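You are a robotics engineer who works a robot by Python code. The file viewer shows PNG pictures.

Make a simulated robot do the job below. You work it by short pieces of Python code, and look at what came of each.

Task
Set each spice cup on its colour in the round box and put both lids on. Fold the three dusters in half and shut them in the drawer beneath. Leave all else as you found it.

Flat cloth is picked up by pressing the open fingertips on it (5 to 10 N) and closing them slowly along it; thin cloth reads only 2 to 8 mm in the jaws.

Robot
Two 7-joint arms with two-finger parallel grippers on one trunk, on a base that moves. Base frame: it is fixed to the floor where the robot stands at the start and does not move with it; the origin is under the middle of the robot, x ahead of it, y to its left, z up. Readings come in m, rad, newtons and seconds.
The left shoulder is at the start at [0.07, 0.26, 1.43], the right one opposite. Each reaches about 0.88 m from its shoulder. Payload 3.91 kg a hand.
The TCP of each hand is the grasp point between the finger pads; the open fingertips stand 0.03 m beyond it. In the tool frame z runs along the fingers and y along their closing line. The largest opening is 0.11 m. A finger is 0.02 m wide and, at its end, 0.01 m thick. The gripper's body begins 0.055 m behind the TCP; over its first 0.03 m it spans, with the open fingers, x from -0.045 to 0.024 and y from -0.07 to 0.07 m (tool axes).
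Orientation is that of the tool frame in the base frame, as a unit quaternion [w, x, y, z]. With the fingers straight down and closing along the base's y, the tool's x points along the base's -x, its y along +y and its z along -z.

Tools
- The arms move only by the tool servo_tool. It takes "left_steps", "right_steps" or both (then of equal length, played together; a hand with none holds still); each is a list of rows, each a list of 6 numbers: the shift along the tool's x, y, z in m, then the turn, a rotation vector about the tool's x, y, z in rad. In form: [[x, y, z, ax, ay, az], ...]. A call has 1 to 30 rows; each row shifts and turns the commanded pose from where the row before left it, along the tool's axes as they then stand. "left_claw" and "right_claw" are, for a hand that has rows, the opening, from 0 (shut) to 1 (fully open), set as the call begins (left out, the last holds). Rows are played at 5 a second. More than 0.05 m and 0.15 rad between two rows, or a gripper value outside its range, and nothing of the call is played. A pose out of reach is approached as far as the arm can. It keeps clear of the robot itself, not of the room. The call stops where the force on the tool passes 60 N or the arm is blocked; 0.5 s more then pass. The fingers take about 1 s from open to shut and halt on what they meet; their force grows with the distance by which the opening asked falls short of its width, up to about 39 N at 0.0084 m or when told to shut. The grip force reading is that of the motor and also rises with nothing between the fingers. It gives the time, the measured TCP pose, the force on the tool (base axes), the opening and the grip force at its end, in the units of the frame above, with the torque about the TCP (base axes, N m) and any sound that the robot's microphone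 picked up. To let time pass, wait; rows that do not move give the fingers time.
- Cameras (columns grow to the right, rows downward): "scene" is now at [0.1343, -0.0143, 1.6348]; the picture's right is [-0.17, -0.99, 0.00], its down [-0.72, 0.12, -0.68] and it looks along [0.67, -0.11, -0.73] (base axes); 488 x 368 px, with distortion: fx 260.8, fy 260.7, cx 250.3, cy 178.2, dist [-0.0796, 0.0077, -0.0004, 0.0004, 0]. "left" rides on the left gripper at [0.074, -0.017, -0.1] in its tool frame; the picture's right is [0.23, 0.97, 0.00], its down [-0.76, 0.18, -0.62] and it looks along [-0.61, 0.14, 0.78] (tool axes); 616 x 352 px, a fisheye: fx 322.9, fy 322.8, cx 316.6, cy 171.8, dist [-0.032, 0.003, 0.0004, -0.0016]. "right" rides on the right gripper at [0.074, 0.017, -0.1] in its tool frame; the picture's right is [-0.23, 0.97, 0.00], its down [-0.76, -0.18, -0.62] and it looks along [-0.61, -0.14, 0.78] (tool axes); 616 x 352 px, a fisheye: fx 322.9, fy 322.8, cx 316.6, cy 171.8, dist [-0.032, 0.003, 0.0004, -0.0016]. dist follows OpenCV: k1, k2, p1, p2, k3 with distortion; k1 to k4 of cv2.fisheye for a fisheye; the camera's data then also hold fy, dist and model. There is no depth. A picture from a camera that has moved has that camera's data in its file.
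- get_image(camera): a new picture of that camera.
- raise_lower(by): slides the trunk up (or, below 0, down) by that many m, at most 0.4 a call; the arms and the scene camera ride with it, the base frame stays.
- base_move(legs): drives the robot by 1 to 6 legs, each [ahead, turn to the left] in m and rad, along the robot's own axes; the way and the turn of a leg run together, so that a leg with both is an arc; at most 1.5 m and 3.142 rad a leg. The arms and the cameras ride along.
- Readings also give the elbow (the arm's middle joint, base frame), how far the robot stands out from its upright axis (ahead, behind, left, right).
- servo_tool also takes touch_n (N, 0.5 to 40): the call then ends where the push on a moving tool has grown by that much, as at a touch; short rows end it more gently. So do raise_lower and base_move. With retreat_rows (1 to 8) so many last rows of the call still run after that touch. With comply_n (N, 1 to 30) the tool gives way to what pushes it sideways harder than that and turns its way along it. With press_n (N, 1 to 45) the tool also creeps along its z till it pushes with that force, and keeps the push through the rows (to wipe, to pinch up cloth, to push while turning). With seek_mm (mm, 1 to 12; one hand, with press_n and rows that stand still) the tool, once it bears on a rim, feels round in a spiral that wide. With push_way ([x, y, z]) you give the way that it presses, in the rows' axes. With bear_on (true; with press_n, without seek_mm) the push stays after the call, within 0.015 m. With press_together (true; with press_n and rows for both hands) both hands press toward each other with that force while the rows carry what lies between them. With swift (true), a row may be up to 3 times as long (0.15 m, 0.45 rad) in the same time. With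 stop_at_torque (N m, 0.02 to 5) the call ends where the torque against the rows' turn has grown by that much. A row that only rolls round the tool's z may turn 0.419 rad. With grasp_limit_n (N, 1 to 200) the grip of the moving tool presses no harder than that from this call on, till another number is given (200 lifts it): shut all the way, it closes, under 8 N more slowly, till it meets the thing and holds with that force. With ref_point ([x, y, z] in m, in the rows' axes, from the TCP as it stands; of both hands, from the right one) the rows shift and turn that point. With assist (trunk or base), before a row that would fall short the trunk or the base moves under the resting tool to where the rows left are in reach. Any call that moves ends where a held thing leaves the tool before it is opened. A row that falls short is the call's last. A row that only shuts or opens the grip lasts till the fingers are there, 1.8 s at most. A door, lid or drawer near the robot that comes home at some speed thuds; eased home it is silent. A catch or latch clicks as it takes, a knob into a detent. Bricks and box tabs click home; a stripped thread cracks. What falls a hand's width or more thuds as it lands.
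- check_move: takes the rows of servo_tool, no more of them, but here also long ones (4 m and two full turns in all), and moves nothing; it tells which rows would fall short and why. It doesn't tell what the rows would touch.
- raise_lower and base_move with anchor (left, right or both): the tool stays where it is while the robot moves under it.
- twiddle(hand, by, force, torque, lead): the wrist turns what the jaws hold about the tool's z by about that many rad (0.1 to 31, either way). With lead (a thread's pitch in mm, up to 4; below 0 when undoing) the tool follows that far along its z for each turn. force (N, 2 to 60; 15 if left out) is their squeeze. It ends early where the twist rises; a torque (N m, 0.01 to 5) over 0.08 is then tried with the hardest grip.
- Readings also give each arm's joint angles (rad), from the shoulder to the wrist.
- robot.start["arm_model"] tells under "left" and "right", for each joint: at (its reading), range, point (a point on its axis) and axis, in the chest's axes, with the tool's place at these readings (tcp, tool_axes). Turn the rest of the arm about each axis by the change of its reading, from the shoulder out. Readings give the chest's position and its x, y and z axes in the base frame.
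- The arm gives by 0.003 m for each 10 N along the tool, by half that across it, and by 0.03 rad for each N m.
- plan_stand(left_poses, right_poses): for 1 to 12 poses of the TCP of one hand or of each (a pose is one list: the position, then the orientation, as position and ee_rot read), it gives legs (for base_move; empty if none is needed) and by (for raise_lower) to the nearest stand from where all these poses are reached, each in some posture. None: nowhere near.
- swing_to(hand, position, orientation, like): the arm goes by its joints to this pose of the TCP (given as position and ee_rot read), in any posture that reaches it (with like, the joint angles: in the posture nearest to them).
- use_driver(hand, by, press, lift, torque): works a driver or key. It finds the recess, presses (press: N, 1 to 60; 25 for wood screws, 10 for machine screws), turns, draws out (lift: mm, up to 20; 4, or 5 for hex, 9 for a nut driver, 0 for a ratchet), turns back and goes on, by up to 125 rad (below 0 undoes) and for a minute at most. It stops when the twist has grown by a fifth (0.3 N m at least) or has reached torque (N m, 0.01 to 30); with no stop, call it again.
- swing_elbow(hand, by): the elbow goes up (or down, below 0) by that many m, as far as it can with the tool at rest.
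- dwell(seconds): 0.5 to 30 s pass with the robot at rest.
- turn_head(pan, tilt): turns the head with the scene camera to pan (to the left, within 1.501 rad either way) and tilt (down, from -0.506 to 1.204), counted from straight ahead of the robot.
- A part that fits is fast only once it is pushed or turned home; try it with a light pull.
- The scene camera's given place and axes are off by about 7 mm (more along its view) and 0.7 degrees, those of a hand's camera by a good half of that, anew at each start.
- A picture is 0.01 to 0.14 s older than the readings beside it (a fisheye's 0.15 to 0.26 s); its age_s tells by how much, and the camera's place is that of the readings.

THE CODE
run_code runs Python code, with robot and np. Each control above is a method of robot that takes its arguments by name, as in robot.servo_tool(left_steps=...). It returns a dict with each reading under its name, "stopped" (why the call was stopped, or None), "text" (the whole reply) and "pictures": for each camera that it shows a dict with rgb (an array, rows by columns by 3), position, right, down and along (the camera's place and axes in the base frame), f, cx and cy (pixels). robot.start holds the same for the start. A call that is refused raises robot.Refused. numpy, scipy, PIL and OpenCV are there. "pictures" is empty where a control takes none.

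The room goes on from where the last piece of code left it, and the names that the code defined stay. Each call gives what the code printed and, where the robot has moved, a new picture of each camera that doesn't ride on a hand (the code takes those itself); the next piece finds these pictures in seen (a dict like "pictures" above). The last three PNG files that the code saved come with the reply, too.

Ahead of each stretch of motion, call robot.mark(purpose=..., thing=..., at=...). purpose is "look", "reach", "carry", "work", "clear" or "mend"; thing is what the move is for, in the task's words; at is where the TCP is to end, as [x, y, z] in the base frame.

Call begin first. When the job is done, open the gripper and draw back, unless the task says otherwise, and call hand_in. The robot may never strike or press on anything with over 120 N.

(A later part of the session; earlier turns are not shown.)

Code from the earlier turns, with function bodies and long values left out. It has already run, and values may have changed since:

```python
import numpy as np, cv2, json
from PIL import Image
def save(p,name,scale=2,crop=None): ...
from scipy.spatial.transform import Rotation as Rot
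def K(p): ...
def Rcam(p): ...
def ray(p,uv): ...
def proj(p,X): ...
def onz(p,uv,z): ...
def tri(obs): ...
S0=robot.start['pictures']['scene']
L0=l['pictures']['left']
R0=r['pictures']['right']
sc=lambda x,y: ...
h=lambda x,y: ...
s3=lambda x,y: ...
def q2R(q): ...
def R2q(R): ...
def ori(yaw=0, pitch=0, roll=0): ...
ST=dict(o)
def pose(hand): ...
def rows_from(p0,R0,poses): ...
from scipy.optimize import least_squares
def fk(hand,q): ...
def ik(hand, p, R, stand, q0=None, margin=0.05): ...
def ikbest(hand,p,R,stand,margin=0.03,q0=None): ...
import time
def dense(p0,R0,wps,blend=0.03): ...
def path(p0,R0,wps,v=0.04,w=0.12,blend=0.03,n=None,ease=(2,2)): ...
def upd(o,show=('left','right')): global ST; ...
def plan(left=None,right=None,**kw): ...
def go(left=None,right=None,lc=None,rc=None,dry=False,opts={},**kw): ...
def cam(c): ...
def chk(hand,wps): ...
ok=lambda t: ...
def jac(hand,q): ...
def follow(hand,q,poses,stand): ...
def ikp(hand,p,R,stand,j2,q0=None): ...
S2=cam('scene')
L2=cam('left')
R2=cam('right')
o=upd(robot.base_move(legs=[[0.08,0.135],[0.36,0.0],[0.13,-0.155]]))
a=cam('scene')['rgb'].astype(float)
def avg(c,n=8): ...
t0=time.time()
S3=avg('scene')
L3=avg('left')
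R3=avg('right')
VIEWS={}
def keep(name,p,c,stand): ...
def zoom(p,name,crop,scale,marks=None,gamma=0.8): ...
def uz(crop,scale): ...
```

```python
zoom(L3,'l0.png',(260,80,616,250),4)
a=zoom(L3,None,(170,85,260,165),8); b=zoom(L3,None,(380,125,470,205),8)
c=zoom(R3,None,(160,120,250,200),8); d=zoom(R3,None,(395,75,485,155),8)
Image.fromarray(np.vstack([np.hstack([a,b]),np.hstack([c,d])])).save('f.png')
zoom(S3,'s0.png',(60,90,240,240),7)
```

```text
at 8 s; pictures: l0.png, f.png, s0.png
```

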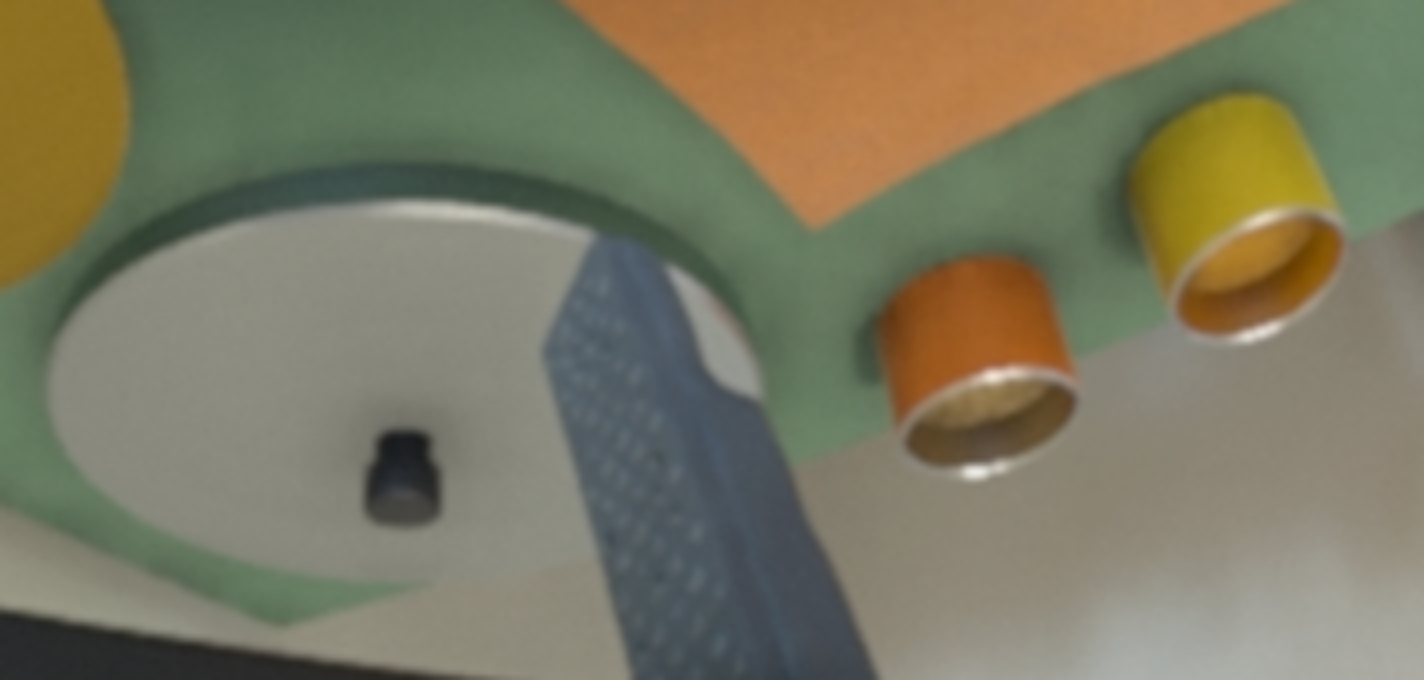

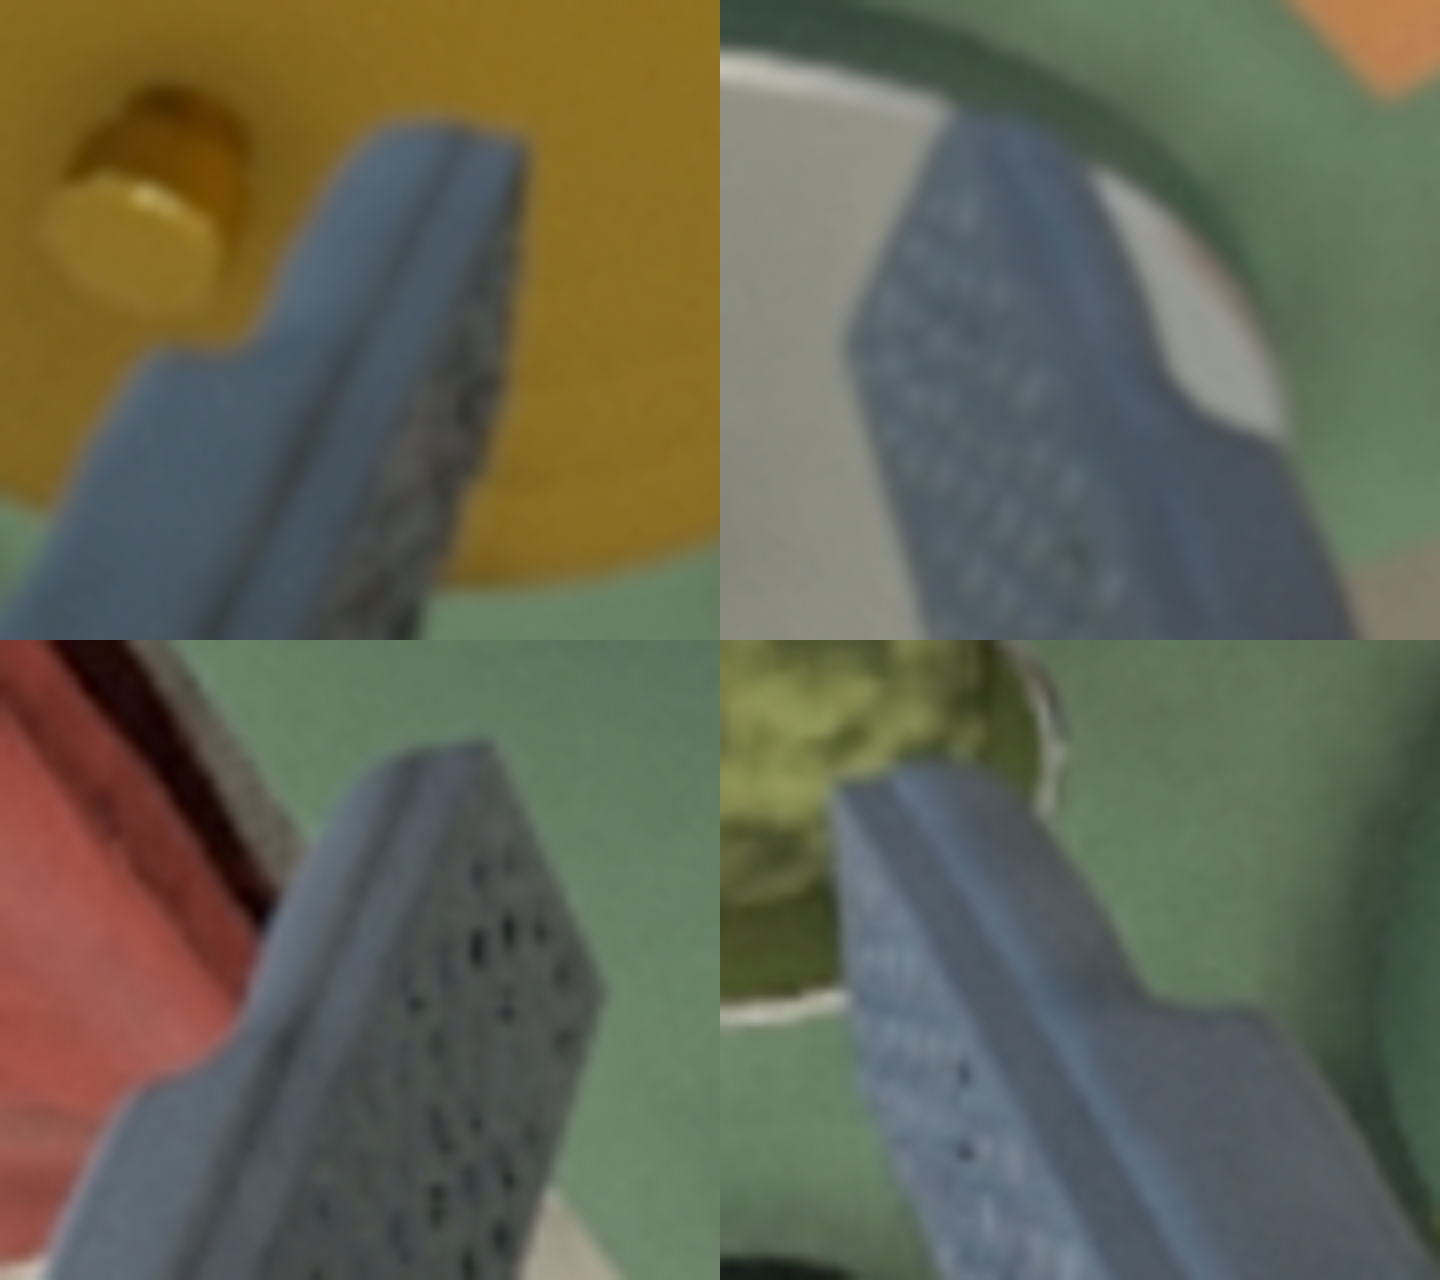

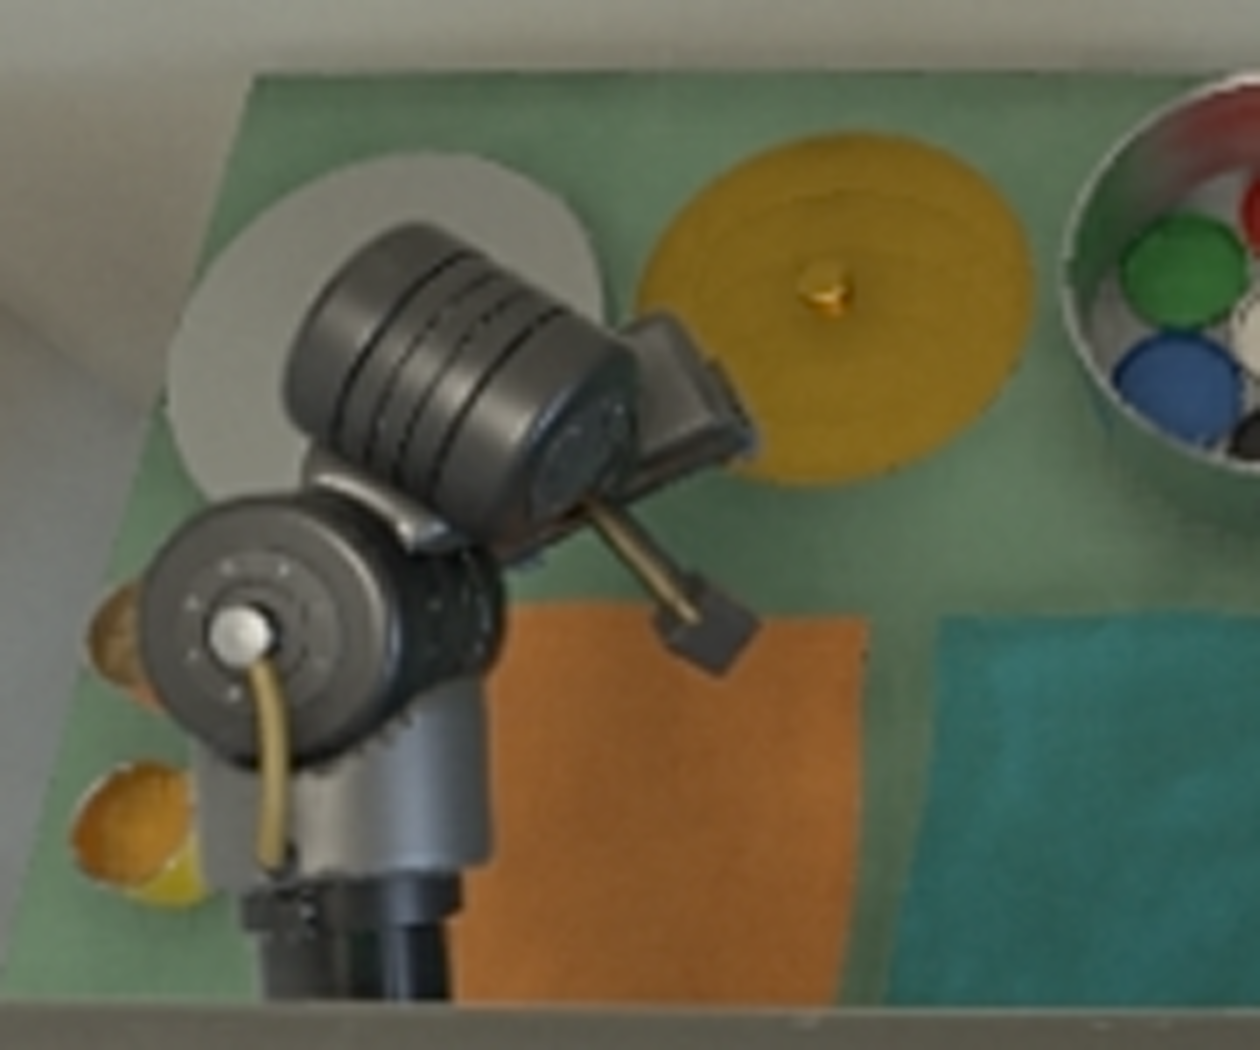

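```python
MOUNT={}
for hd,p in (('left',L3),('right',R3)):
    t,R=pose(hd); MOUNT[hd]=(R.inv().apply(p['position']-t),R.as_matrix().T@Rcam(p))
print(MOUNT)
NOM={'left':(np.array([0.074,-0.017,-0.1]),),'right':(np.array([0.074,0.017,-0.1]),)}
def camdirs(p,uv):
    q=dict(p); q['right'],q['down'],q['along']=np.eye(3); return ray(q,uv)
CO=[];PO=[];FO=[]
def addc(v,c,uv,s=0.5):
    uv=np.array(uv,float).reshape(-1,2); p=VIEWS[v]['p']
    CO.append(dict(v=v,c=c,uv=uv,s=s,d=[camdirs(p,uv),camdirs(p,uv+[.5,0]),camdirs(p,uv+[0,.5])]))
def addp(v,n,uv,s=0.5): PO.append(dict(v=v,n=n,uv=np.array(uv,float).ravel(),s=s,d=camdirs(VIEWS[v]['p'],uv)[0]))
def addf(hd,sx,sy,w,uv,s=0.5): FO.append(dict(h=hd,sx=sx,sy=sy,w=w,uv=np.array(uv,float).ravel(),s=s,d=camdirs(L3 if hd=='left' else R3,uv)[0]))
PAR={}
def par(n,val,sig=None): PAR[n]=dict(x=np.atleast_1d(np.array(val,float)),x0=np.atleast_1d(np.array(val,float)),sig=None if sig is None else np.array(sig,float))
for c,st_,sr in (('scene',0.006,0.008),('left',0.003,0.005),('right',0.003,0.005)): par('m_'+c,np.zeros(6),[st_]*3+[sr]*3)
par('stand0',np.zeros(3),[0.004,0.004,0.004])
par('Z',0.84,0.05);par('cupH',0.04,0.02);par('cupR',0.028,0.01);par('cupRb',0.027,0.01);par('boxH',0.075,0.03);par('boxR',0.1,0.02);par('box',[1.11,0.06],0.1)
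par('wellH',0.008,0.005);par('wellR',0.032,0.01);par('wellD',0.065,0.01);par('wellA',-0.04,0.1)
par('lidI',[1.15,0.29],0.1);par('lidIR',0.098,0.02);par('lidIH',0.002,0.001);par('knobIH',0.025,0.02)
par('lidO',[1.13,0.51],0.1);par('lidOR',0.105,0.02);par('lidOH',0.014,0.01);par('knobOH',0.04,0.02)
par('fing',[0.01,0.03,0.0],[0.0005,0.0005,0.0005])
for n,v in dict(white=(.777,.59),yellow=(.89,.565),orange=(.98,.58),black=(1.21,-.136),blue=(1.21,-.26),green=(1.07,-.13),red=(1.035,-.21)).items(): par('cup_'+n,v,0.1)
ANG=dict(red=0,green=60,blue=120,black=180,orange=240,yellow=300)
def well(X,n):
    if n=='white': return X['box']
    a=np.radians(ANG[n])+X['wellA'][0]; return X['box']+X['wellD'][0]*np.array([np.cos(a),np.sin(a)])
def circ(X,c):
    Z=X['Z'][0]; k,n=(c.split(':')+[None])[:2]
    if k=='rim': return np.r_[X['cup_'+n],Z+X['cupH'][0]],X['cupR'][0]
    if k=='bot': return np.r_[X['cup_'+n],Z],X['cupRb'][0]
    if k=='well': return np.r_[well(X,n),Z+X['wellH'][0]],X['wellR'][0]
    if k=='boxrim': return np.r_[X['box'],Z+X['boxH'][0]],X['boxR'][0]
    if k=='boxbot': return np.r_[X['box'],Z],X['boxR'][0]
    if k=='lidI': return np.r_[X['lidI'],Z+X['lidIH'][0]],X['lidIR'][0]
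    if k=='knobI': return np.r_[X['lidI'],Z+X['knobIH'][0]],0.009
    if k=='lidOt': return np.r_[X['lidO'],Z+X['lidOH'][0]],X['lidOR'][0]
    if k=='lidOb': return np.r_[X['lidO'],Z],X['lidOR'][0]
    if k=='knobO': return np.r_[X['lidO'],Z+X['knobOH'][0]],0.009
    raise KeyError(c)
def point(X,n):
    if n.startswith('T_'): return np.r_[X[n],X['Z'][0]]
    if n.startswith('D_'): return np.r_[X[n],X['Z'][0]+0.002]
    if n.startswith('F_'): return np.r_[X[n],0]
    if n.startswith('P_'): return X[n]
    return circ(X,n)[0]
def cpose(X,p,c,stand=1,v=None):
    m=X['m_'+c]; R=Rcam(p); t=p['position']+R@m[:3]; R=R@Rot.from_rotvec(m[3:]).as_matrix()
    if v is not None and 'v_'+v in X:
        e=X['v_'+v]; t=t+e[:3]; R=Rot.from_rotvec(e[3:]).as_matrix()@R
    k='stand%d'%stand
    if k in X:
        s=X[k]; Rz=Rot.from_euler('z',s[2]).as_matrix(); t=Rz@t+[s[0],s[1],0]; R=Rz@R
    return t,R
def resid(X,detail=False):
    out=[];lab=[]; CP={v:cpose(X,w['p'],w['cam'],w['stand'],v) for v,w in VIEWS.items()}
    for o_ in CO:
        t,R=CP[o_['v']]; c,r=circ(X,o_['c']); e=[]
        for d in o_['d']:
            d=d@R.T; P=t+d*((c[2]-t[2])/d[:,2])[:,None]; e.append(np.linalg.norm(P[:,:2]-c[:2],axis=1)-r)
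        g=2*np.hypot(e[1]-e[0],e[2]-e[0]); out.append(e[0]/g/o_['s']); lab.append((o_['v'],o_['c'],o_['s']))
    def ang(d,v,f):
        v=v/np.linalg.norm(v); return (v-d)*f
    for o_ in PO:
        t,R=CP[o_['v']]; out.append(ang(o_['d'],R.T@(point(X,o_['n'])-t),VIEWS[o_['v']]['p']['f'])/o_['s']); lab.append((o_['v'],o_['n'],o_['s']))
    for o_ in FO:
        t,R=MOUNT[o_['h']]; m=X['m_'+o_['h']]; t=t+R@m[:3]; R=R@Rot.from_rotvec(m[3:]).as_matrix(); f=X['fing']
        out.append(ang(o_['d'],R.T@(np.array([o_['sx']*f[0],o_['sy']*(o_['w']/2+f[2]),f[1]])-t),323)/o_['s']); lab.append((o_['h'],('fing',o_['sx'],o_['sy'],o_['w']),o_['s']))
    if detail: return list(zip(lab,out))
    for n,v in PAR.items():
        if v['sig'] is not None: out.append((X[n]-v['x0'])/v['sig'])
    return np.concatenate(out)
def solve(show=1.0):
    global X
    names=list(PAR); sz=np.cumsum([0]+[len(PAR[n]['x']) for n in names])
    un=lambda x:{n:x[sz[i]:sz[i+1]] for i,n in enumerate(names)}
    s=least_squares(lambda x:resid(un(x)),np.concatenate([PAR[n]['x'] for n in names]),loss='soft_l1',f_scale=2.0,x_scale=0.01,max_nfev=40)
    X=un(s.x); sd=un(np.sqrt(np.diag(np.linalg.pinv(s.jac.T@s.jac))))
    for n in names: PAR[n]['x']=X[n].copy()
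    for n in names:
        if not n.startswith(('T_','D_','F_','v_')): print(n,X[n],'+-',np.round(sd[n]*1000,1))
    for (v,c,s_),r_ in resid(X,True):
        m=np.abs(r_).max()*s_
        if m>show: print('  res',v,c,np.round(r_*s_,1))
def fix(p,c,stand=1):
    t,R=cpose(X,p,c,stand); q=dict(p); q['position']=t; q['right'],q['down'],q['along']=R.T; return q
u=uz((220,10),5)
addc('R3','rim:red',u((300,211),(200,228),(130,280),(100,355),(130,445),(200,497),(300,519),(400,503),(470,445),(496,360),(470,295),(400,238)))
addc('R3','bot:red',u((300,79),(230,93),(165,140),(380,95),(440,140)))
addc('R3','rim:green',u((930,278),(850,293),(780,340),(735,420),(745,490),(810,547),(890,560),(1010,295),(1065,345),(1083,400)))
addc('R3','bot:green',u((870,143),(790,165),(730,210),(930,153)))
addc('R3','rim:blue',u((350,983),(280,995),(232,1037),(270,1083),(340,1099),(430,1078),(465,1035),(425,995)))
addc('R3','bot:blue',u((345,840),(270,858),(420,855)))
addc('R3','rim:black',u((930,852),(860,868),(800,910),(783,945),(830,985),(890,990),(980,960),(1027,900),(1000,862)))
addc('R3','bot:black',u((895,711),(820,730),(775,765),(950,720)))
addp('R3','T_BR',u((170,1053)))
u=uz((460,0),5)
addc('R3','boxrim',u((775,322),(680,355),(590,405),(500,472),(400,565),(320,670),(250,775),(218,870),(290,998),(380,1007),(500,990),(620,940),(750,850)))
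addc('R3','well:white',u((605,470),(560,560),(480,612),(420,612)),0.8)
addc('R3','well:red',u((510,650),(470,735),(400,780),(340,792),(308,750),(350,675),(430,622),(490,617)),0.8)
addc('R3','well:green',u((680,495),(705,540),(660,625),(580,680),(530,665),(520,625),(560,555),(620,508)),0.8)
addc('R3','well:blue',u((608,440),(630,488),(700,482),(760,425)),0.8)
addc('R3','boxbot',u((400,135),(240,262),(130,420),(88,560)),1.5)
u=uz((0,0),5)
addc('L3','lidI',u((900,80),(750,102),(620,180),(542,340),(580,500),(700,650),(850,738),(1180,793),(1350,735),(1462,550),(1420,385),(1290,230),(1100,122)))
addc('L3','boxrim',u((185,10),(225,140),(258,280),(265,380),(240,480),(160,545),(80,550)))
addc('L3','well:red',u((40,68),(120,115),(165,230),(120,297),(50,260)),0.8)
addc('L3','well:white',u((45,48),(90,85),(140,93),(175,65)),0.8)
addp('L3','knobI',u((932,577)))
u=uz((260,80),4)
addc('L3','lidOt',u((48,385),(90,295),(200,228),(100,485),(200,545),(330,580),(400,200)),1)
addc('L3','lidOb',u((400,163),(280,176),(160,222),(520,178),(640,225),(720,290)))
addp('L3','knobO',u((402,503)),1); addp('L3','T_BL',u((283,626))); addp('L3','D_oBL',u((815,232)))
addc('L3','rim:orange',u((1010,373),(950,390),(903,435),(930,467),(980,472),(1045,443),(1078,398),(1055,375)))
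addc('L3','bot:orange',u((985,256),(930,270),(890,300)))
addc('L3','rim:yellow',u((1295,213),(1230,237),(1178,295),(1195,333),(1245,335),(1310,298),(1342,245)))
addc('L3','bot:yellow',u((1245,93),(1190,112),(1150,150)))
addf('left',1,-1,.085,uz((170,85),8)((531,143))); addf('left',1,1,.085,uz((380,125),8)((235,107)),.8); addf('left',-1,1,.085,uz((380,125),8)((123,348)))
addf('right',1,-1,.085,uz((160,120),8)((490,98))); addf('right',-1,-1,.085,uz((160,120),8)((607,353))); addf('right',1,1,.085,uz((395,75),8)((108,147)))
u=uz((190,90),8)
addc('S3','boxrim',u((450,85),(320,113),(225,195),(182,310),(215,430),(320,515),(445,540),(570,515),(670,435),(708,310),(660,185),(570,112)),.4)
for n,v in dict(red=(452,248),green=(314,310),yellow=(589,314),white=(447,383),blue=(306,450),orange=(584,455)).items(): addp('S3','well:'+n,u(v),.4)
for n,v in dict(black=(915,187),blue=(1208,167),green=(938,482)).items(): addp('S3','rim:'+n,u(v),.3)
addp('S3','T_BR',u((1319,106)),.4); addp('S3','D_tBL',u((32,706)));addp('S3','D_tBR',u((672,739)));addp('S3','D_pBL',u((723,734)))
u=uz((60,90),7)
addp('S3','T_BL',u((253,75)),.4); addc('S3','lidI',u((860,131),(740,168),(655,265),(760,477),(830,487),(930,455),(1010,370),(1033,280),(985,175)),.4)
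addp('S3','knobI',u((826,280))); addc('S3','lidOt',u((430,151),(300,185),(205,280),(167,390),(190,475),(540,185),(595,265)),.5); addp('S3','D_oBR',u((868,618)))
addc('S3','rim:yellow',u((150,763),(90,800),(73,845),(125,887),(180,852)))
for n,v in {'T_BL':(262,157),'T_BR':(1170,82),'T_FR':(1310,545),'D_oBL':(290,355),'D_oBR':(577,326),'D_tBL':(618,322),'D_tBR':(897,305),'D_tFR':(900,560),'D_tFL':(562,582),'D_pBL':(926,300),'D_pBR':(1206,277),'D_pFR':(1273,517),'D_pFL':(945,553),
  'rim:white':(105,548),'rim:yellow':(180,428),'rim:orange':(192,352),'rim:black':(993,101),'rim:blue':(1116,88),'rim:green':(1006,190),'rim:red':(1102,203)}.items(): addp('S0',n,sc(*v),.6)
for n,v in {'T_FR':(1003,333),'D_pFR':(982,312),'D_tFR':(748,306),'F_a':(766,462),'rim:white':(274,249)}.items(): addp('S2',n,s3(*v),.7)
for v,n,q in [('R2','T_FR',(599,402)),('R2','D_pFR',(646,422)),('R2','D_tFR',(1037,352)),('L2','D_tFR',(32,145)),('L2','D_tFL',(322,320)),('L0','D_tFR',(118,395)),('L0','D_pFL',(80,382)),('R3','D_pBR',(305,51)),('R0','F_a',(771,231)),('L0','F_a',(420,153)),('R2','F_a',(769,48))]: addp(v,n,h(*q),1.0)
for o_ in PO:
    n=o_['n']
    if n[:2] in('T_','D_','F_') and n not in PAR: par(n,onz(VIEWS[o_['v']]['p'],o_['uv'],0 if n[0]=='F' else 0.84)[0,:2],0.2)
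t0=time.time(); solve(1.2); print(time.time()-t0)
```

```text
{'left': (array([ 0.0729, -0.0175, -0.1009]), array([[ 0.2283, -0.7605, -0.6077],
       [ 0.9736,  0.1781,  0.1429],
       [-0.0004, -0.6244,  0.7812]])), 'right': (array([ 0.0724,  0.0168, -0.1004]), array([[-0.2265, -0.7621, -0.6067],
       [ 0.974 , -0.1773, -0.141 ],
       [-0.0001, -0.6228,  0.7825]]))}
m_scene [-0.0009 -0.0115  0.005  -0.0056 -0.0032  0.0058] +- [2.4 2.6 1.4 3.  2.5 1.4]
m_left [-0.0014 -0.0049 -0.0078  0.0062 -0.0027 -0.0003] +- [0.4 0.5 1.6 2.2 2.3 1.3]
m_right [ 0.0008 -0.0042  0.0041 -0.001  -0.0024 -0.0028] +- [0.4 0.5 1.5 1.9 2.3 1.4]
stand0 [-0.0026  0.      0.0017] +- [2.1 2.5 2.2]
Z [0.8374] +- [1.6]
cupH [0.038] +- [0.4]
cupR [0.0269] +- [0.1]
cupRb [0.0265] +- [0.4]
boxH [0.0702] +- [0.7]
boxR [0.1027] +- [0.3]
box [1.1308 0.0661] +- [1.6 0.6]
wellH [0.0093] +- [0.7]
wellR [0.0328] +- [0.3]
wellD [0.0661] +- [0.5]
wellA [-0.0491] +- [6.6]
lidI [1.1605 0.2932] +- [1.8 1. ]
lidIR [0.0986] +- [0.5]
lidIH [0.0024] +- [0.8]
knobIH [0.0213] +- [1.]
lidO [1.1444 0.5109] +- [1.7 1.7]
lidOR [0.109] +- [0.8]
lidOH [0.0112] +- [1.]
knobOH [0.0347] +- [1.4]
fing [0.0098 0.0298 0.0006] +- [0.2 0.5 0.4]
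cup_white [0.7814 0.5919] +- [3.4 3.4]
cup_yellow [0.8955 0.5727] +- [1.2 1.9]
cup_orange [0.9854 0.586 ] +- [1.3 1.9]
cup_black [ 1.2012 -0.1303] +- [1.9 0.6]
cup_blue [ 1.2089 -0.2568] +- [1.9 0.8]
cup_green [ 1.0625 -0.1243] +- [1.4 0.4]
cup_red [ 1.0297 -0.2071] +- [1.3 0.4]
  res R3 boxrim [-0.5 -0.2  0.2  0.4  0.6 -0.7  0.2  0.3 -0.5 -0.7  1.   1.6  1.6]
  res R3 well:red [-1.4 -0.8 -0.8 -0.1 -0.5 -0.2  0.1  0.2]
  res L3 boxrim [ 1.4 -0.2 -0.2 -0.  -0.3 -0.4  0.1]
  res L3 well:white [0.2 0.8 1.3 0.5]
  res L3 lidOt [-0.9  0.3  1.6 -0.5  0.6  1.8  0.7]
  res L3 lidOb [ 1.2  0.8 -0.6  0.3 -1.1 -1.3]
3.077242851257324
at 8 s; pictures: none, as the robot has not moved
```

```python
def stand_now():
    c=ST['chest position']; return (c[0],c[1],-0.0234 if 'HEAD' not in globals() else HEAD,c[2])
def gp(xy,zb,yaw,pitch,up=0.0):
    R=ori(yaw,pitch); return (np.r_[xy,zb+0.028+up]-0.02*R.apply([0,0,1]),R)
Z=X['Z'][0]
for yaw in (20,40):
    p,R=gp(X['cup_white'],Z,yaw,15,0.06)
    for j2 in (0.0,0.2,0.35,0.5,0.7):
        q,e,er,el=ikp('left',p,R,stand_now(),j2,[-0.4,j2,0.6,2.0,0.6,-1.6,-0.5]); print(yaw,np.round(q,2),round(e,4),round(er,3),el)
for yaw in (20,40):
    W=[gp(X['cup_white'],Z,yaw,15,0.06)]
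    go(left=W,dry=True)
    for q,e,el in follow('left',ST['left_joint angles'],path(*pose('left'),W),stand_now())[::3]: print('   ',np.round(q,2),round(e,4),el)
```

```text
20 [-0.19 -0.    0.85  2.06  1.15 -1.85 -1.55] 0.0 0.0 [0.5979 0.3438 1.0546]
20 [-0.29  0.13  0.66  2.04  1.46 -1.9  -1.62] 0.0 0.0 [0.5675 0.3876 1.0656]
20 [-0.29  0.13  0.66  2.04  1.46 -1.9  -1.62] 0.0 0.0 [0.5674 0.3877 1.0656]
20 [-0.29  0.13  0.66  2.04  1.46 -1.9  -1.62] 0.0 0.0 [0.5674 0.3878 1.0657]
20 [-0.29  0.13  0.66  2.04  1.46 -1.9  -1.61] 0.0 0.001 [0.5673 0.3879 1.0657]
40 [-0.24 -0.    0.75  2.09  1.12 -1.75 -1.09] 0.0 0.0 [0.5812 0.3421 1.0572]
40 [-0.33  0.14  0.55  2.07  1.46 -1.79 -1.16] 0.0 0.0 [0.5553 0.3913 1.0693]
40 [-0.33  0.14  0.55  2.07  1.46 -1.79 -1.16] 0.0 0.0 [0.5553 0.3915 1.0693]
40 [-0.33  0.14  0.55  2.07  1.46 -1.79 -1.16] 0.0 0.001 [0.5552 0.3916 1.0694]
40 [-0.33  0.14  0.55  2.07  1.46 -1.79 -1.16] 0.0 0.001 [0.5551 0.3918 1.0694]
11 rows; every row is in reach
    [-0.07  0.02  0.13  2.1  -0.61 -1.75  0.98] 0.0 [0.6531 0.3296 1.0504]
    [-0.17 -0.2   0.55  2.21 -0.46 -1.66  0.33] 0.0 [0.6105 0.2617 1.0568]
    [ 0.05 -0.38  1.13  2.22 -0.08 -1.68 -0.68] 0.0 [0.6781 0.2053 1.069 ]
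    [ 0.19 -0.23  1.46  2.11  0.11 -1.78 -1.21] 0.0 [0.7217 0.2604 1.0619]
11 rows; every row is in reach
    [-0.07  0.02  0.12  2.1  -0.61 -1.75  1.  ] 0.0 [0.6536 0.3312 1.0505]
    [-0.2  -0.12  0.47  2.21 -0.48 -1.67  0.57] 0.0 [0.6015 0.2876 1.0547]
    [-0.08 -0.32  0.97  2.22 -0.16 -1.64 -0.21] 0.0 [0.6357 0.2235 1.0629]
    [ 0.1  -0.26  1.35  2.14  0.07 -1.69 -0.73] 0.0 [0.6909 0.2498 1.059 ]
at 8 s; pictures: scene
```

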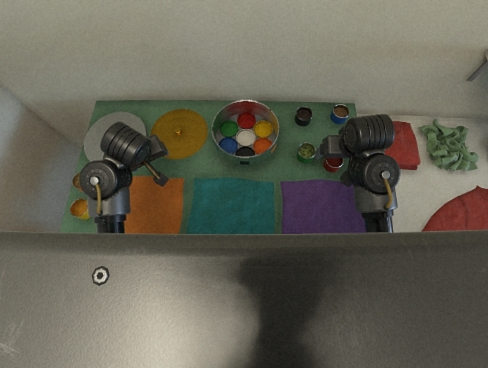

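```python
g=gp(X['cup_white'],Z,45,15); pre=gp(X['cup_white'],Z,45,15,0.045)
W=[pre,g,gp(X['cup_white'],Z,45,15,0.04),gp(X['box'],Z,0,15,0.085),gp(X['box'],Z,0,15,0.0)]
print(robot.check_move(left_steps=rows_from(*pose('left'),path(*pose('left'),W,n=30,blend=0)))['text'])
robot.mark(purpose="reach",thing="white spice cup",at=[float(v) for v in g[0]])
go(left=[gp(X['cup_white']+[0.03,-0.03],Z,44,15,0.075),pre])
L4=avg('left',4); keep('L4',L4,'left',1)
def cpts(c,n=60):
    c0,r=circ(X,c) if isinstance(c,str) else c; a=np.linspace(0,2*np.pi,n,endpoint=False); return c0+r*np.c_[np.cos(a),np.sin(a),0*a]
def over(p,c,names,name,crop=None,scale=2,stand=1):
    q=fix(p,c,stand); H,W_=p['rgb'].shape[:2]
    zoom(p,name,crop or (0,0,W_,H),scale,[(proj(q,cpts(n,36)),(0,255,255)) for n in names])
over(L4,'left',['rim:white','bot:white','rim:yellow','rim:orange'],'l0.png')
```

```text
every row is in reach
t 10.2 stopped: None chest [0.5719, 0.0615, 1.43] {"left joints allow a turn about the tool's z of": [0.0, -4.189]}
  left [0.776, 0.5877, 0.9297] [0.12, -0.38, 0.916, 0.048] F [0.4, -0.1, 0.3] T [0.03, 0.07, 0.02] w 0.085 gf 0.2 el [0.648, 0.27, 1.054] q [-0.031, -0.208, 1.138, 2.08, 0.475, -1.641, -0.813]
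at 10 s; pictures: scene, l0.png
```

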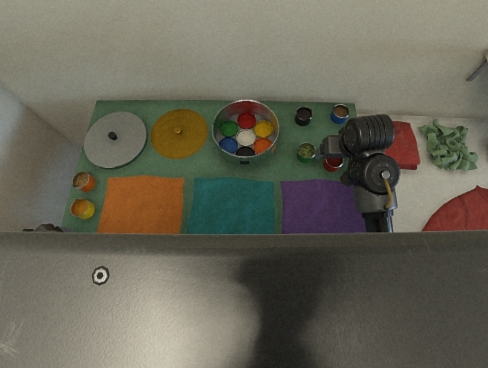

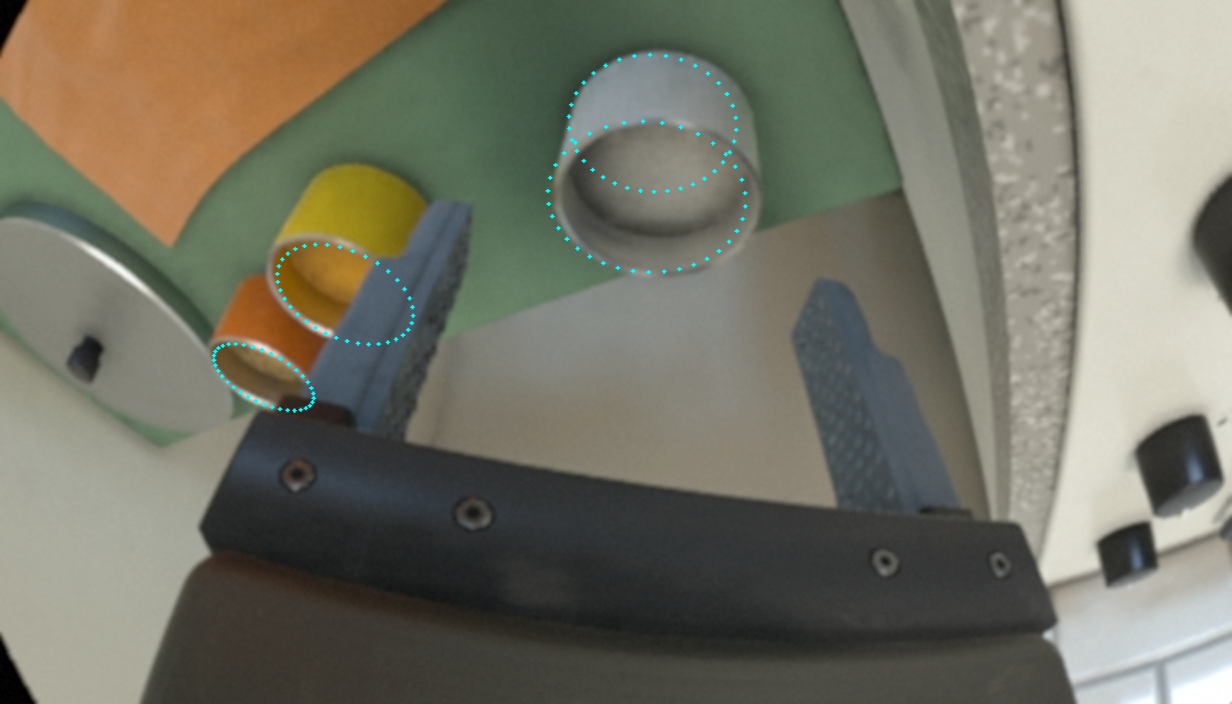

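```python
S4=avg('scene',4); R4=avg('right',4); keep('S4',S4,'scene',1); keep('R4',R4,'right',1)
print(R3['position'],R4['position'],R3['along'],R4['along'],R3['age_s'],R4['age_s'])
g0=cv2.cvtColor(R3['rgb'],cv2.COLOR_RGB2GRAY); g1=cv2.cvtColor(R4['rgb'],cv2.COLOR_RGB2GRAY)
P0=np.float32([[280,52],[395,66],[290,207],[400,180],[516,90],[152,25]]).reshape(-1,1,2)
P1,_,_=cv2.calcOpticalFlowPyrLK(g0,g1,P0,None,winSize=(21,21))
print('seen shift',(P1-P0).reshape(-1,2)); print('predicted',proj(R4,onz(R3,P0.reshape(-1,2),0.87))-P0.reshape(-1,2))
zoom(L4,'l0.png',(250,10,410,150),7); zoom(L4,'l1.png',(0,60,240,240),6); zoom(S4,'s0.png',(60,90,240,240),7)
```

```text
[ 0.9022 -0.1601  1.0577] [ 0.9007 -0.1596  1.0583] [ 0.7833 -0.1578 -0.6014] [ 0.784  -0.1581 -0.6003] 0.211 0.238
seen shift [[ 0.8718 -0.8717]
 [ 0.5457 -0.6722]
 [ 0.2063 -0.0083]
 [-0.4486 -0.0865]
 [ 0.1364  0.0612]
 [-0.0116 -1.1599]]
predicted [[-0.0279  1.0463]
 [-0.697   0.8228]
 [-0.0011 -0.1948]
 [-0.5171 -0.0593]
 [-1.0281  0.4535]
 [ 0.6783  1.2301]]
at 10 s; pictures: l0.png, l1.png, s0.png
```

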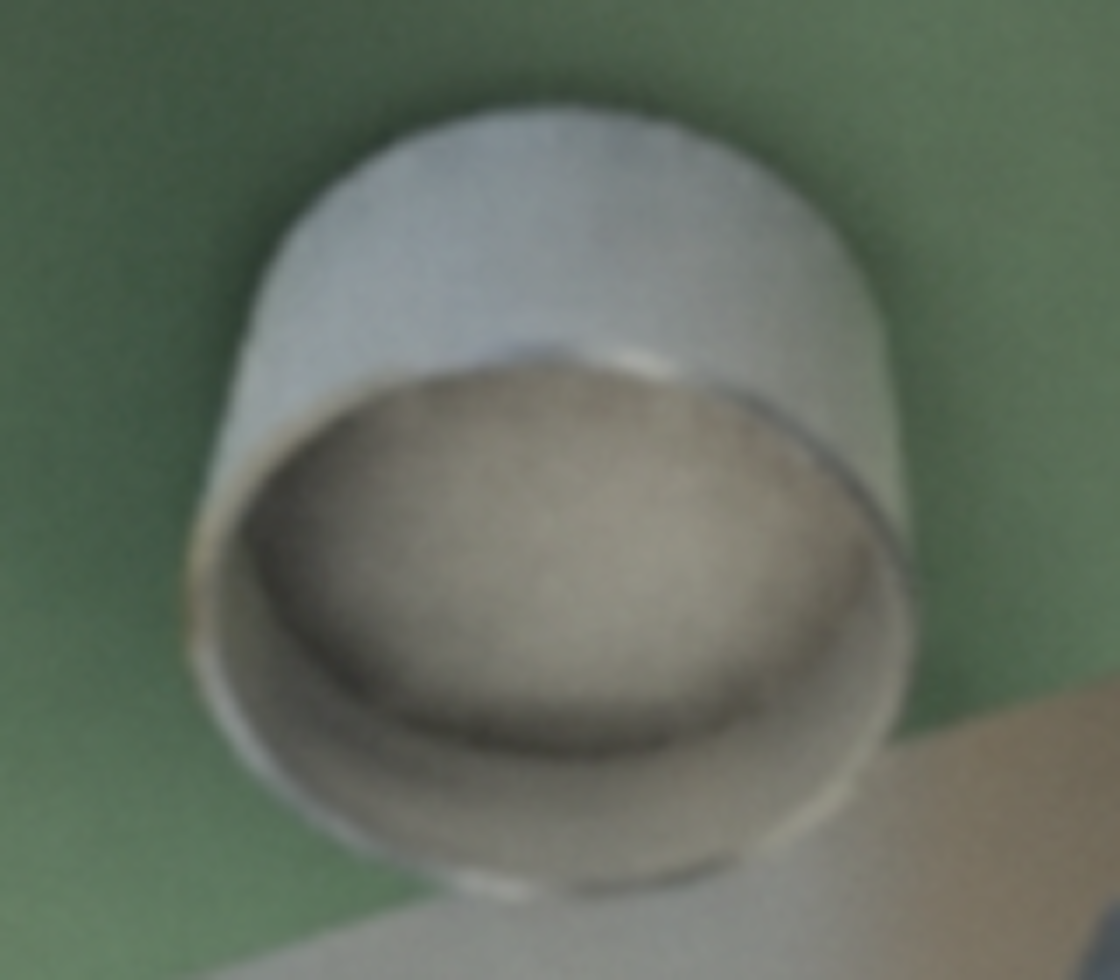

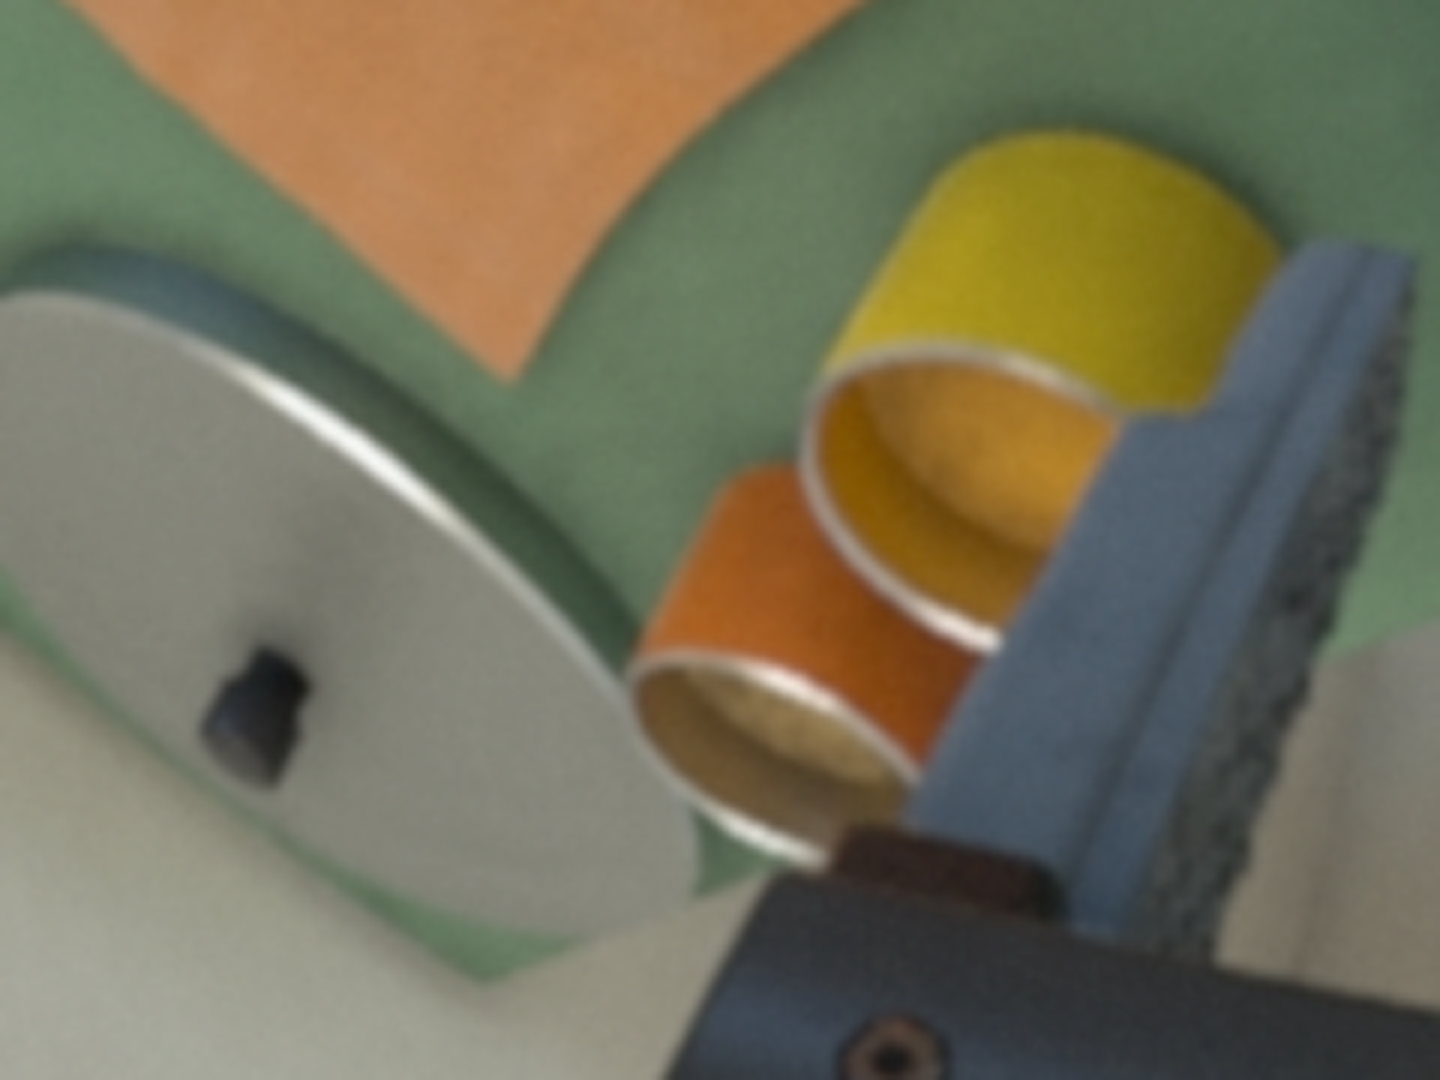

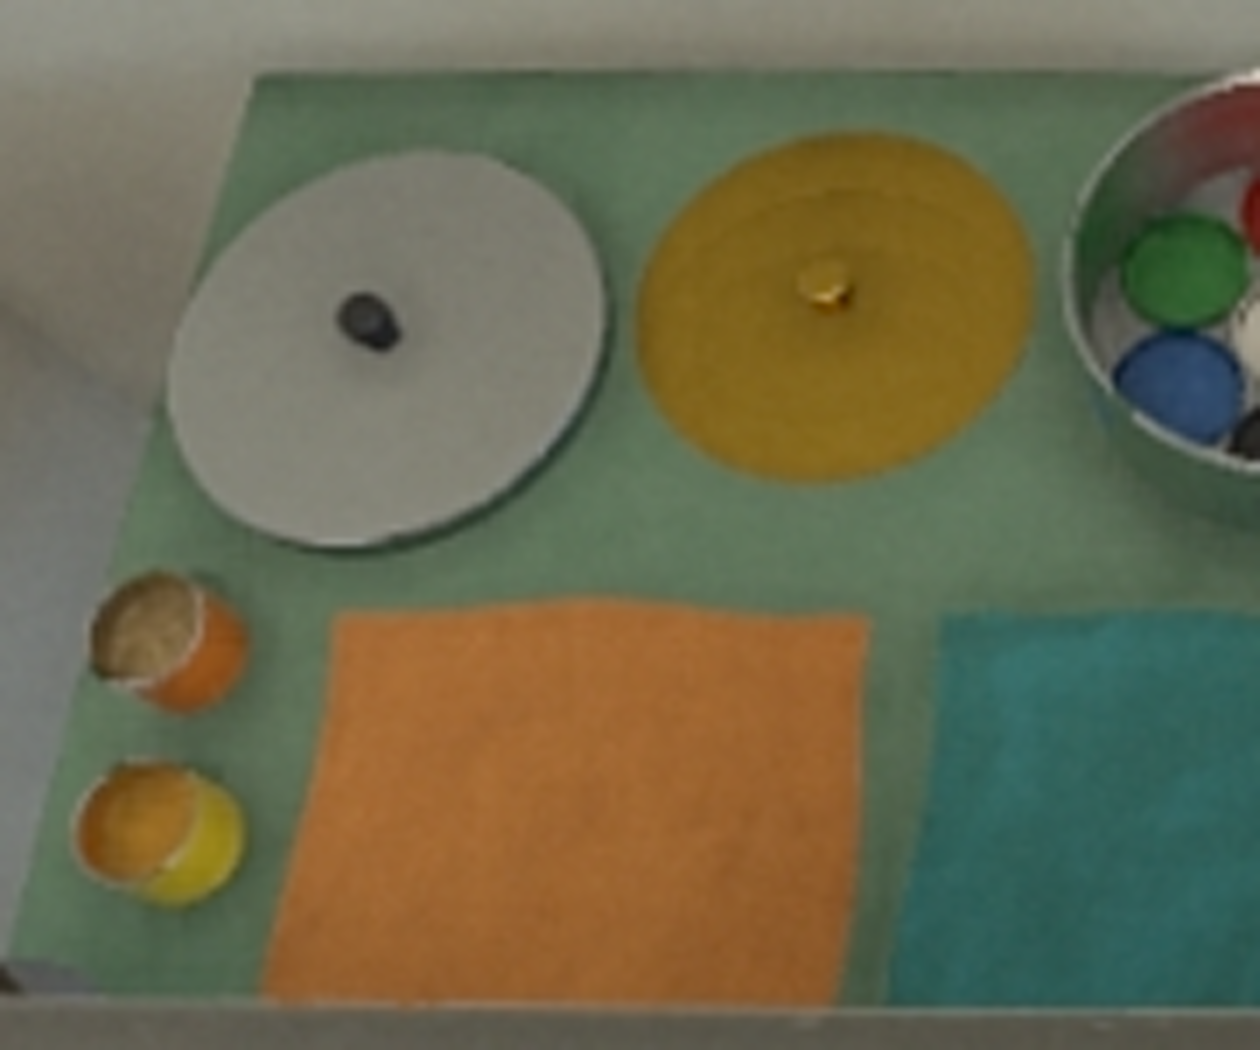

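```python
def transfer(src,dst):
    g0=cv2.cvtColor(VIEWS[src]['p']['rgb'],cv2.COLOR_RGB2GRAY); g1=cv2.cvtColor(VIEWS[dst]['p']['rgb'],cv2.COLOR_RGB2GRAY)
    def fl(uv):
        P0=np.float32(uv).reshape(-1,1,2); P1,_,_=cv2.calcOpticalFlowPyrLK(g0,g1,P0,None,winSize=(15,15),maxLevel=0); P1=P1.reshape(-1,2)
        return P1,np.linalg.norm(P1-P0.reshape(-1,2),axis=1)<2.5
    for o_ in [o_ for o_ in CO if o_['v']==src]:
        P,k=fl(o_['uv'])
        if k.any(): addc(dst,o_['c'],P[k],o_['s'])
    for o_ in [o_ for o_ in PO if o_['v']==src]:
        P,k=fl(o_['uv'])
        if k.all(): addp(dst,o_['n'],P[0],o_['s'])
transfer('R3','R4'); transfer('S3','S4')
u=uz((250,10),7)
addc('L4','rim:white',u((550,352),(380,385),(250,475),(198,600),(235,735),(340,835),(490,885),(620,886),(790,828),(880,730),(908,600),(850,485),(750,400),(640,362)))
addc('L4','bot:white',u((565,103),(440,122),(330,188),(690,130),(800,195)))
u=uz((0,60),6)
addc('L4','rim:yellow',u((940,349),(860,364),(808,450),(850,550),(930,615),(985,638),(1040,370),(1100,402)))
addc('L4','bot:yellow',u((1065,130),(990,145),(1160,153),(1250,212)))
addc('L4','rim:orange',u((700,657),(640,675),(645,740),(740,825),(810,858),(780,682),(860,728),(905,772)))
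addc('L4','lidOb',u((100,245),(200,268),(320,340),(450,437),(570,547)))
addp('L4','T_BL',u((485,982)),.7); addp('L4','D_oBL',u((514,386))); addp('L4','knobO',u((238,748)),1.0)
u=uz((60,90),7)
addp('S4','D_oBL',u((333,614))); addp('S4','knobO',u((364,318))); addp('S4','rim:orange',u((146,629)),.4); addp('S4','rim:yellow',u((136,824)),.4)
addc('S4','lidOb',u((350,553),(450,532),(540,462),(595,380)))
for v in ('L3','R3','S3'): par('v_'+v,np.zeros(6),[0.002]*3+[0.003]*3)
for v in ('L4','R4','L0','R0','L2','R2'): par('v_'+v,np.zeros(6),[0.0007]*3+[0.002]*3)
solve(1.2)
print({k:X[k] for k in X if k.startswith('v_')})
```

```text
m_scene [-0.0009 -0.009   0.0063 -0.0038 -0.0029  0.0038] +- [2.3 2.4 1.5 2.5 2.4 1.5]
m_left [-0.0007 -0.0057 -0.0062  0.002  -0.0063 -0.0041] +- [0.4 0.5 1.6 2.4 2.3 1.9]
m_right [ 0.001  -0.0042  0.0049 -0.0003 -0.0031 -0.0037] +- [0.4 0.5 1.4 2.  2.4 1.9]
stand0 [-0.002   0.0012  0.001 ] +- [1.9 2.4 2.1]
Z [0.8387] +- [1.5]
cupH [0.0377] +- [0.3]
cupR [0.0269] +- [0.1]
cupRb [0.0267] +- [0.3]
boxH [0.0698] +- [0.5]
boxR [0.1024] +- [0.3]
box [1.1286 0.0661] +- [1.6 0.8]
wellH [0.0088] +- [0.6]
wellR [0.0326] +- [0.2]
wellD [0.0658] +- [0.4]
wellA [-0.0486] +- [5.]
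lidI [1.1577 0.2925] +- [1.8 1.1]
lidIR [0.0982] +- [0.4]
lidIH [0.0023] +- [0.8]
knobIH [0.0212] +- [1.]
lidO [1.1409 0.5096] +- [1.7 1.5]
lidOR [0.1089] +- [0.6]
lidOH [0.0111] +- [0.9]
knobOH [0.0343] +- [1.]
fing [0.0097 0.0299 0.0003] +- [0.2 0.5 0.4]
cup_white [0.7787 0.5922] +- [1.  1.4]
cup_yellow [0.8936 0.5688] +- [1.2 1.4]
cup_orange [0.983  0.5834] +- [1.4 1.5]
cup_black [ 1.1995 -0.1297] +- [1.8 0.9]
cup_blue [ 1.2078 -0.2562] +- [1.9 1.1]
cup_green [ 1.061  -0.1238] +- [1.4 0.7]
cup_red [ 1.0284 -0.2065] +- [1.4 0.8]
  res R3 boxrim [-0.4 -0.2  0.2  0.3  0.5 -0.8  0.   0.2 -0.5 -0.8  0.8  1.3  1.2]
  res R3 well:red [-1.5 -0.8 -0.6  0.2 -0.3 -0.3  0.   0.1]
  res L3 boxrim [ 1.6  0.  -0.1  0.  -0.3 -0.5 -0. ]
  res L3 well:red [-1.  -0.3 -0.4  1.4  0.3]
  res L3 well:white [0.5 1.1 1.6 0.7]
  res L3 lidOt [-0.7  0.5  1.7 -0.3  0.6  1.7  0.7]
  res L3 lidOb [ 1.1  0.8 -0.5  0.2 -1.5 -2. ]
  res L3 bot:yellow [ 0.2 -0.8 -1.5]
  res R4 boxrim [-0.3 -0.1  0.3  0.4  0.5 -1.  -0.   0.2 -0.4 -0.7  0.7  1.3  1. ]
  res R4 well:red [-1.4 -0.9 -0.6  0.1 -0.5 -0.5 -0.1  0.1]
  res R4 boxbot [-0.1  0.5  0.8  1.2]
  res L4 lidOb [ 0.3  1.2  0.1 -0.   0.5]
  res S4 lidOb [-0.2 -0.4 -1.5 -1.3]
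{'v_L3': array([-0.0022, -0.0021,  0.0013,  0.0015,  0.0047,  0.0026]), 'v_R3': array([-0.002 ,  0.001 ,  0.0014, -0.0022, -0.0009,  0.0003]), 'v_S3': array([ 0.0001,  0.0003,  0.    , -0.    ,  0.0005, -0.0004]), 'v_L4': array([ 0.0004,  0.0003, -0.0015, -0.001 , -0.0033,  0.0003]), 'v_R4': array([ 0.0002,  0.    ,  0.0006, -0.0019,  0.0008,  0.0005]), 'v_L0': array([-0.0001, -0.0001,  0.    , -0.0004,  0.0004, -0.0005]), 'v_R0': array([ 0.0001, -0.    ,  0.    , -0.0001, -0.0007, -0.0001]), 'v_L2': array([-0.0001, -0.0003,  0.0001, -0.0006, -0.0001, -0.0012]), 'v_R2': array([ 0.    ,  0.0002,  0.    ,  0.0013, -0.0003,  0.0005])}
at 10 s; pictures: none, as the robot has not moved
```

```python
Z=X['Z'][0]
def grip(hand,w,lim=None,**kw):
    a={hand+'_steps':[[0]*6],hand+'_claw':w/0.11}
    if lim is not None: a['grasp_limit_n']=lim
    return upd(robot.servo_tool(**a,**kw),[hand])
def toolpt(hand,uv,p=None):
    pass
g=gp(X['cup_white'],Z,45,15)
go(left=[g],lc=0.074,v=0.025,ease=(1,2))
grip('left',0,12)
L5=avg('left',3); over(L5,'left',['rim:white','bot:white'],'l0.png')
```

```text
t 12.0 stopped: None chest [0.5715, 0.0619, 1.4298] {"left joints allow a turn about the tool's z of": [0.0, -4.887]}
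  left [0.7756, 0.5893, 0.8865] [0.124, -0.379, 0.915, 0.052] F [0.3, 0.2, 0.3] T [-0.02, 0.05, 0.01] w 0.074 gf 0.0 el [0.701, 0.267, 1.058] q [0.119, -0.216, 1.236, 1.929, 0.881, -1.484, -1.34]
t 13.8 stopped: None chest [0.5715, 0.0618, 1.4298] {"left joints allow a turn about the tool's z of": [0.0, -4.887]}
  left [0.7757, 0.5893, 0.886] [0.123, -0.379, 0.916, 0.053] F [0.1, 0.0, 0.4] T [-0.03, 0.03, 0.0] w 0.0556 gf 10.0 el [0.701, 0.267, 1.058] q [0.119, -0.215, 1.236, 1.925, 0.881, -1.482, -1.34]
    {'left_mean force': [0.21, 0.2, 0.32]}
at 14 s; pictures: scene, l0.png
```

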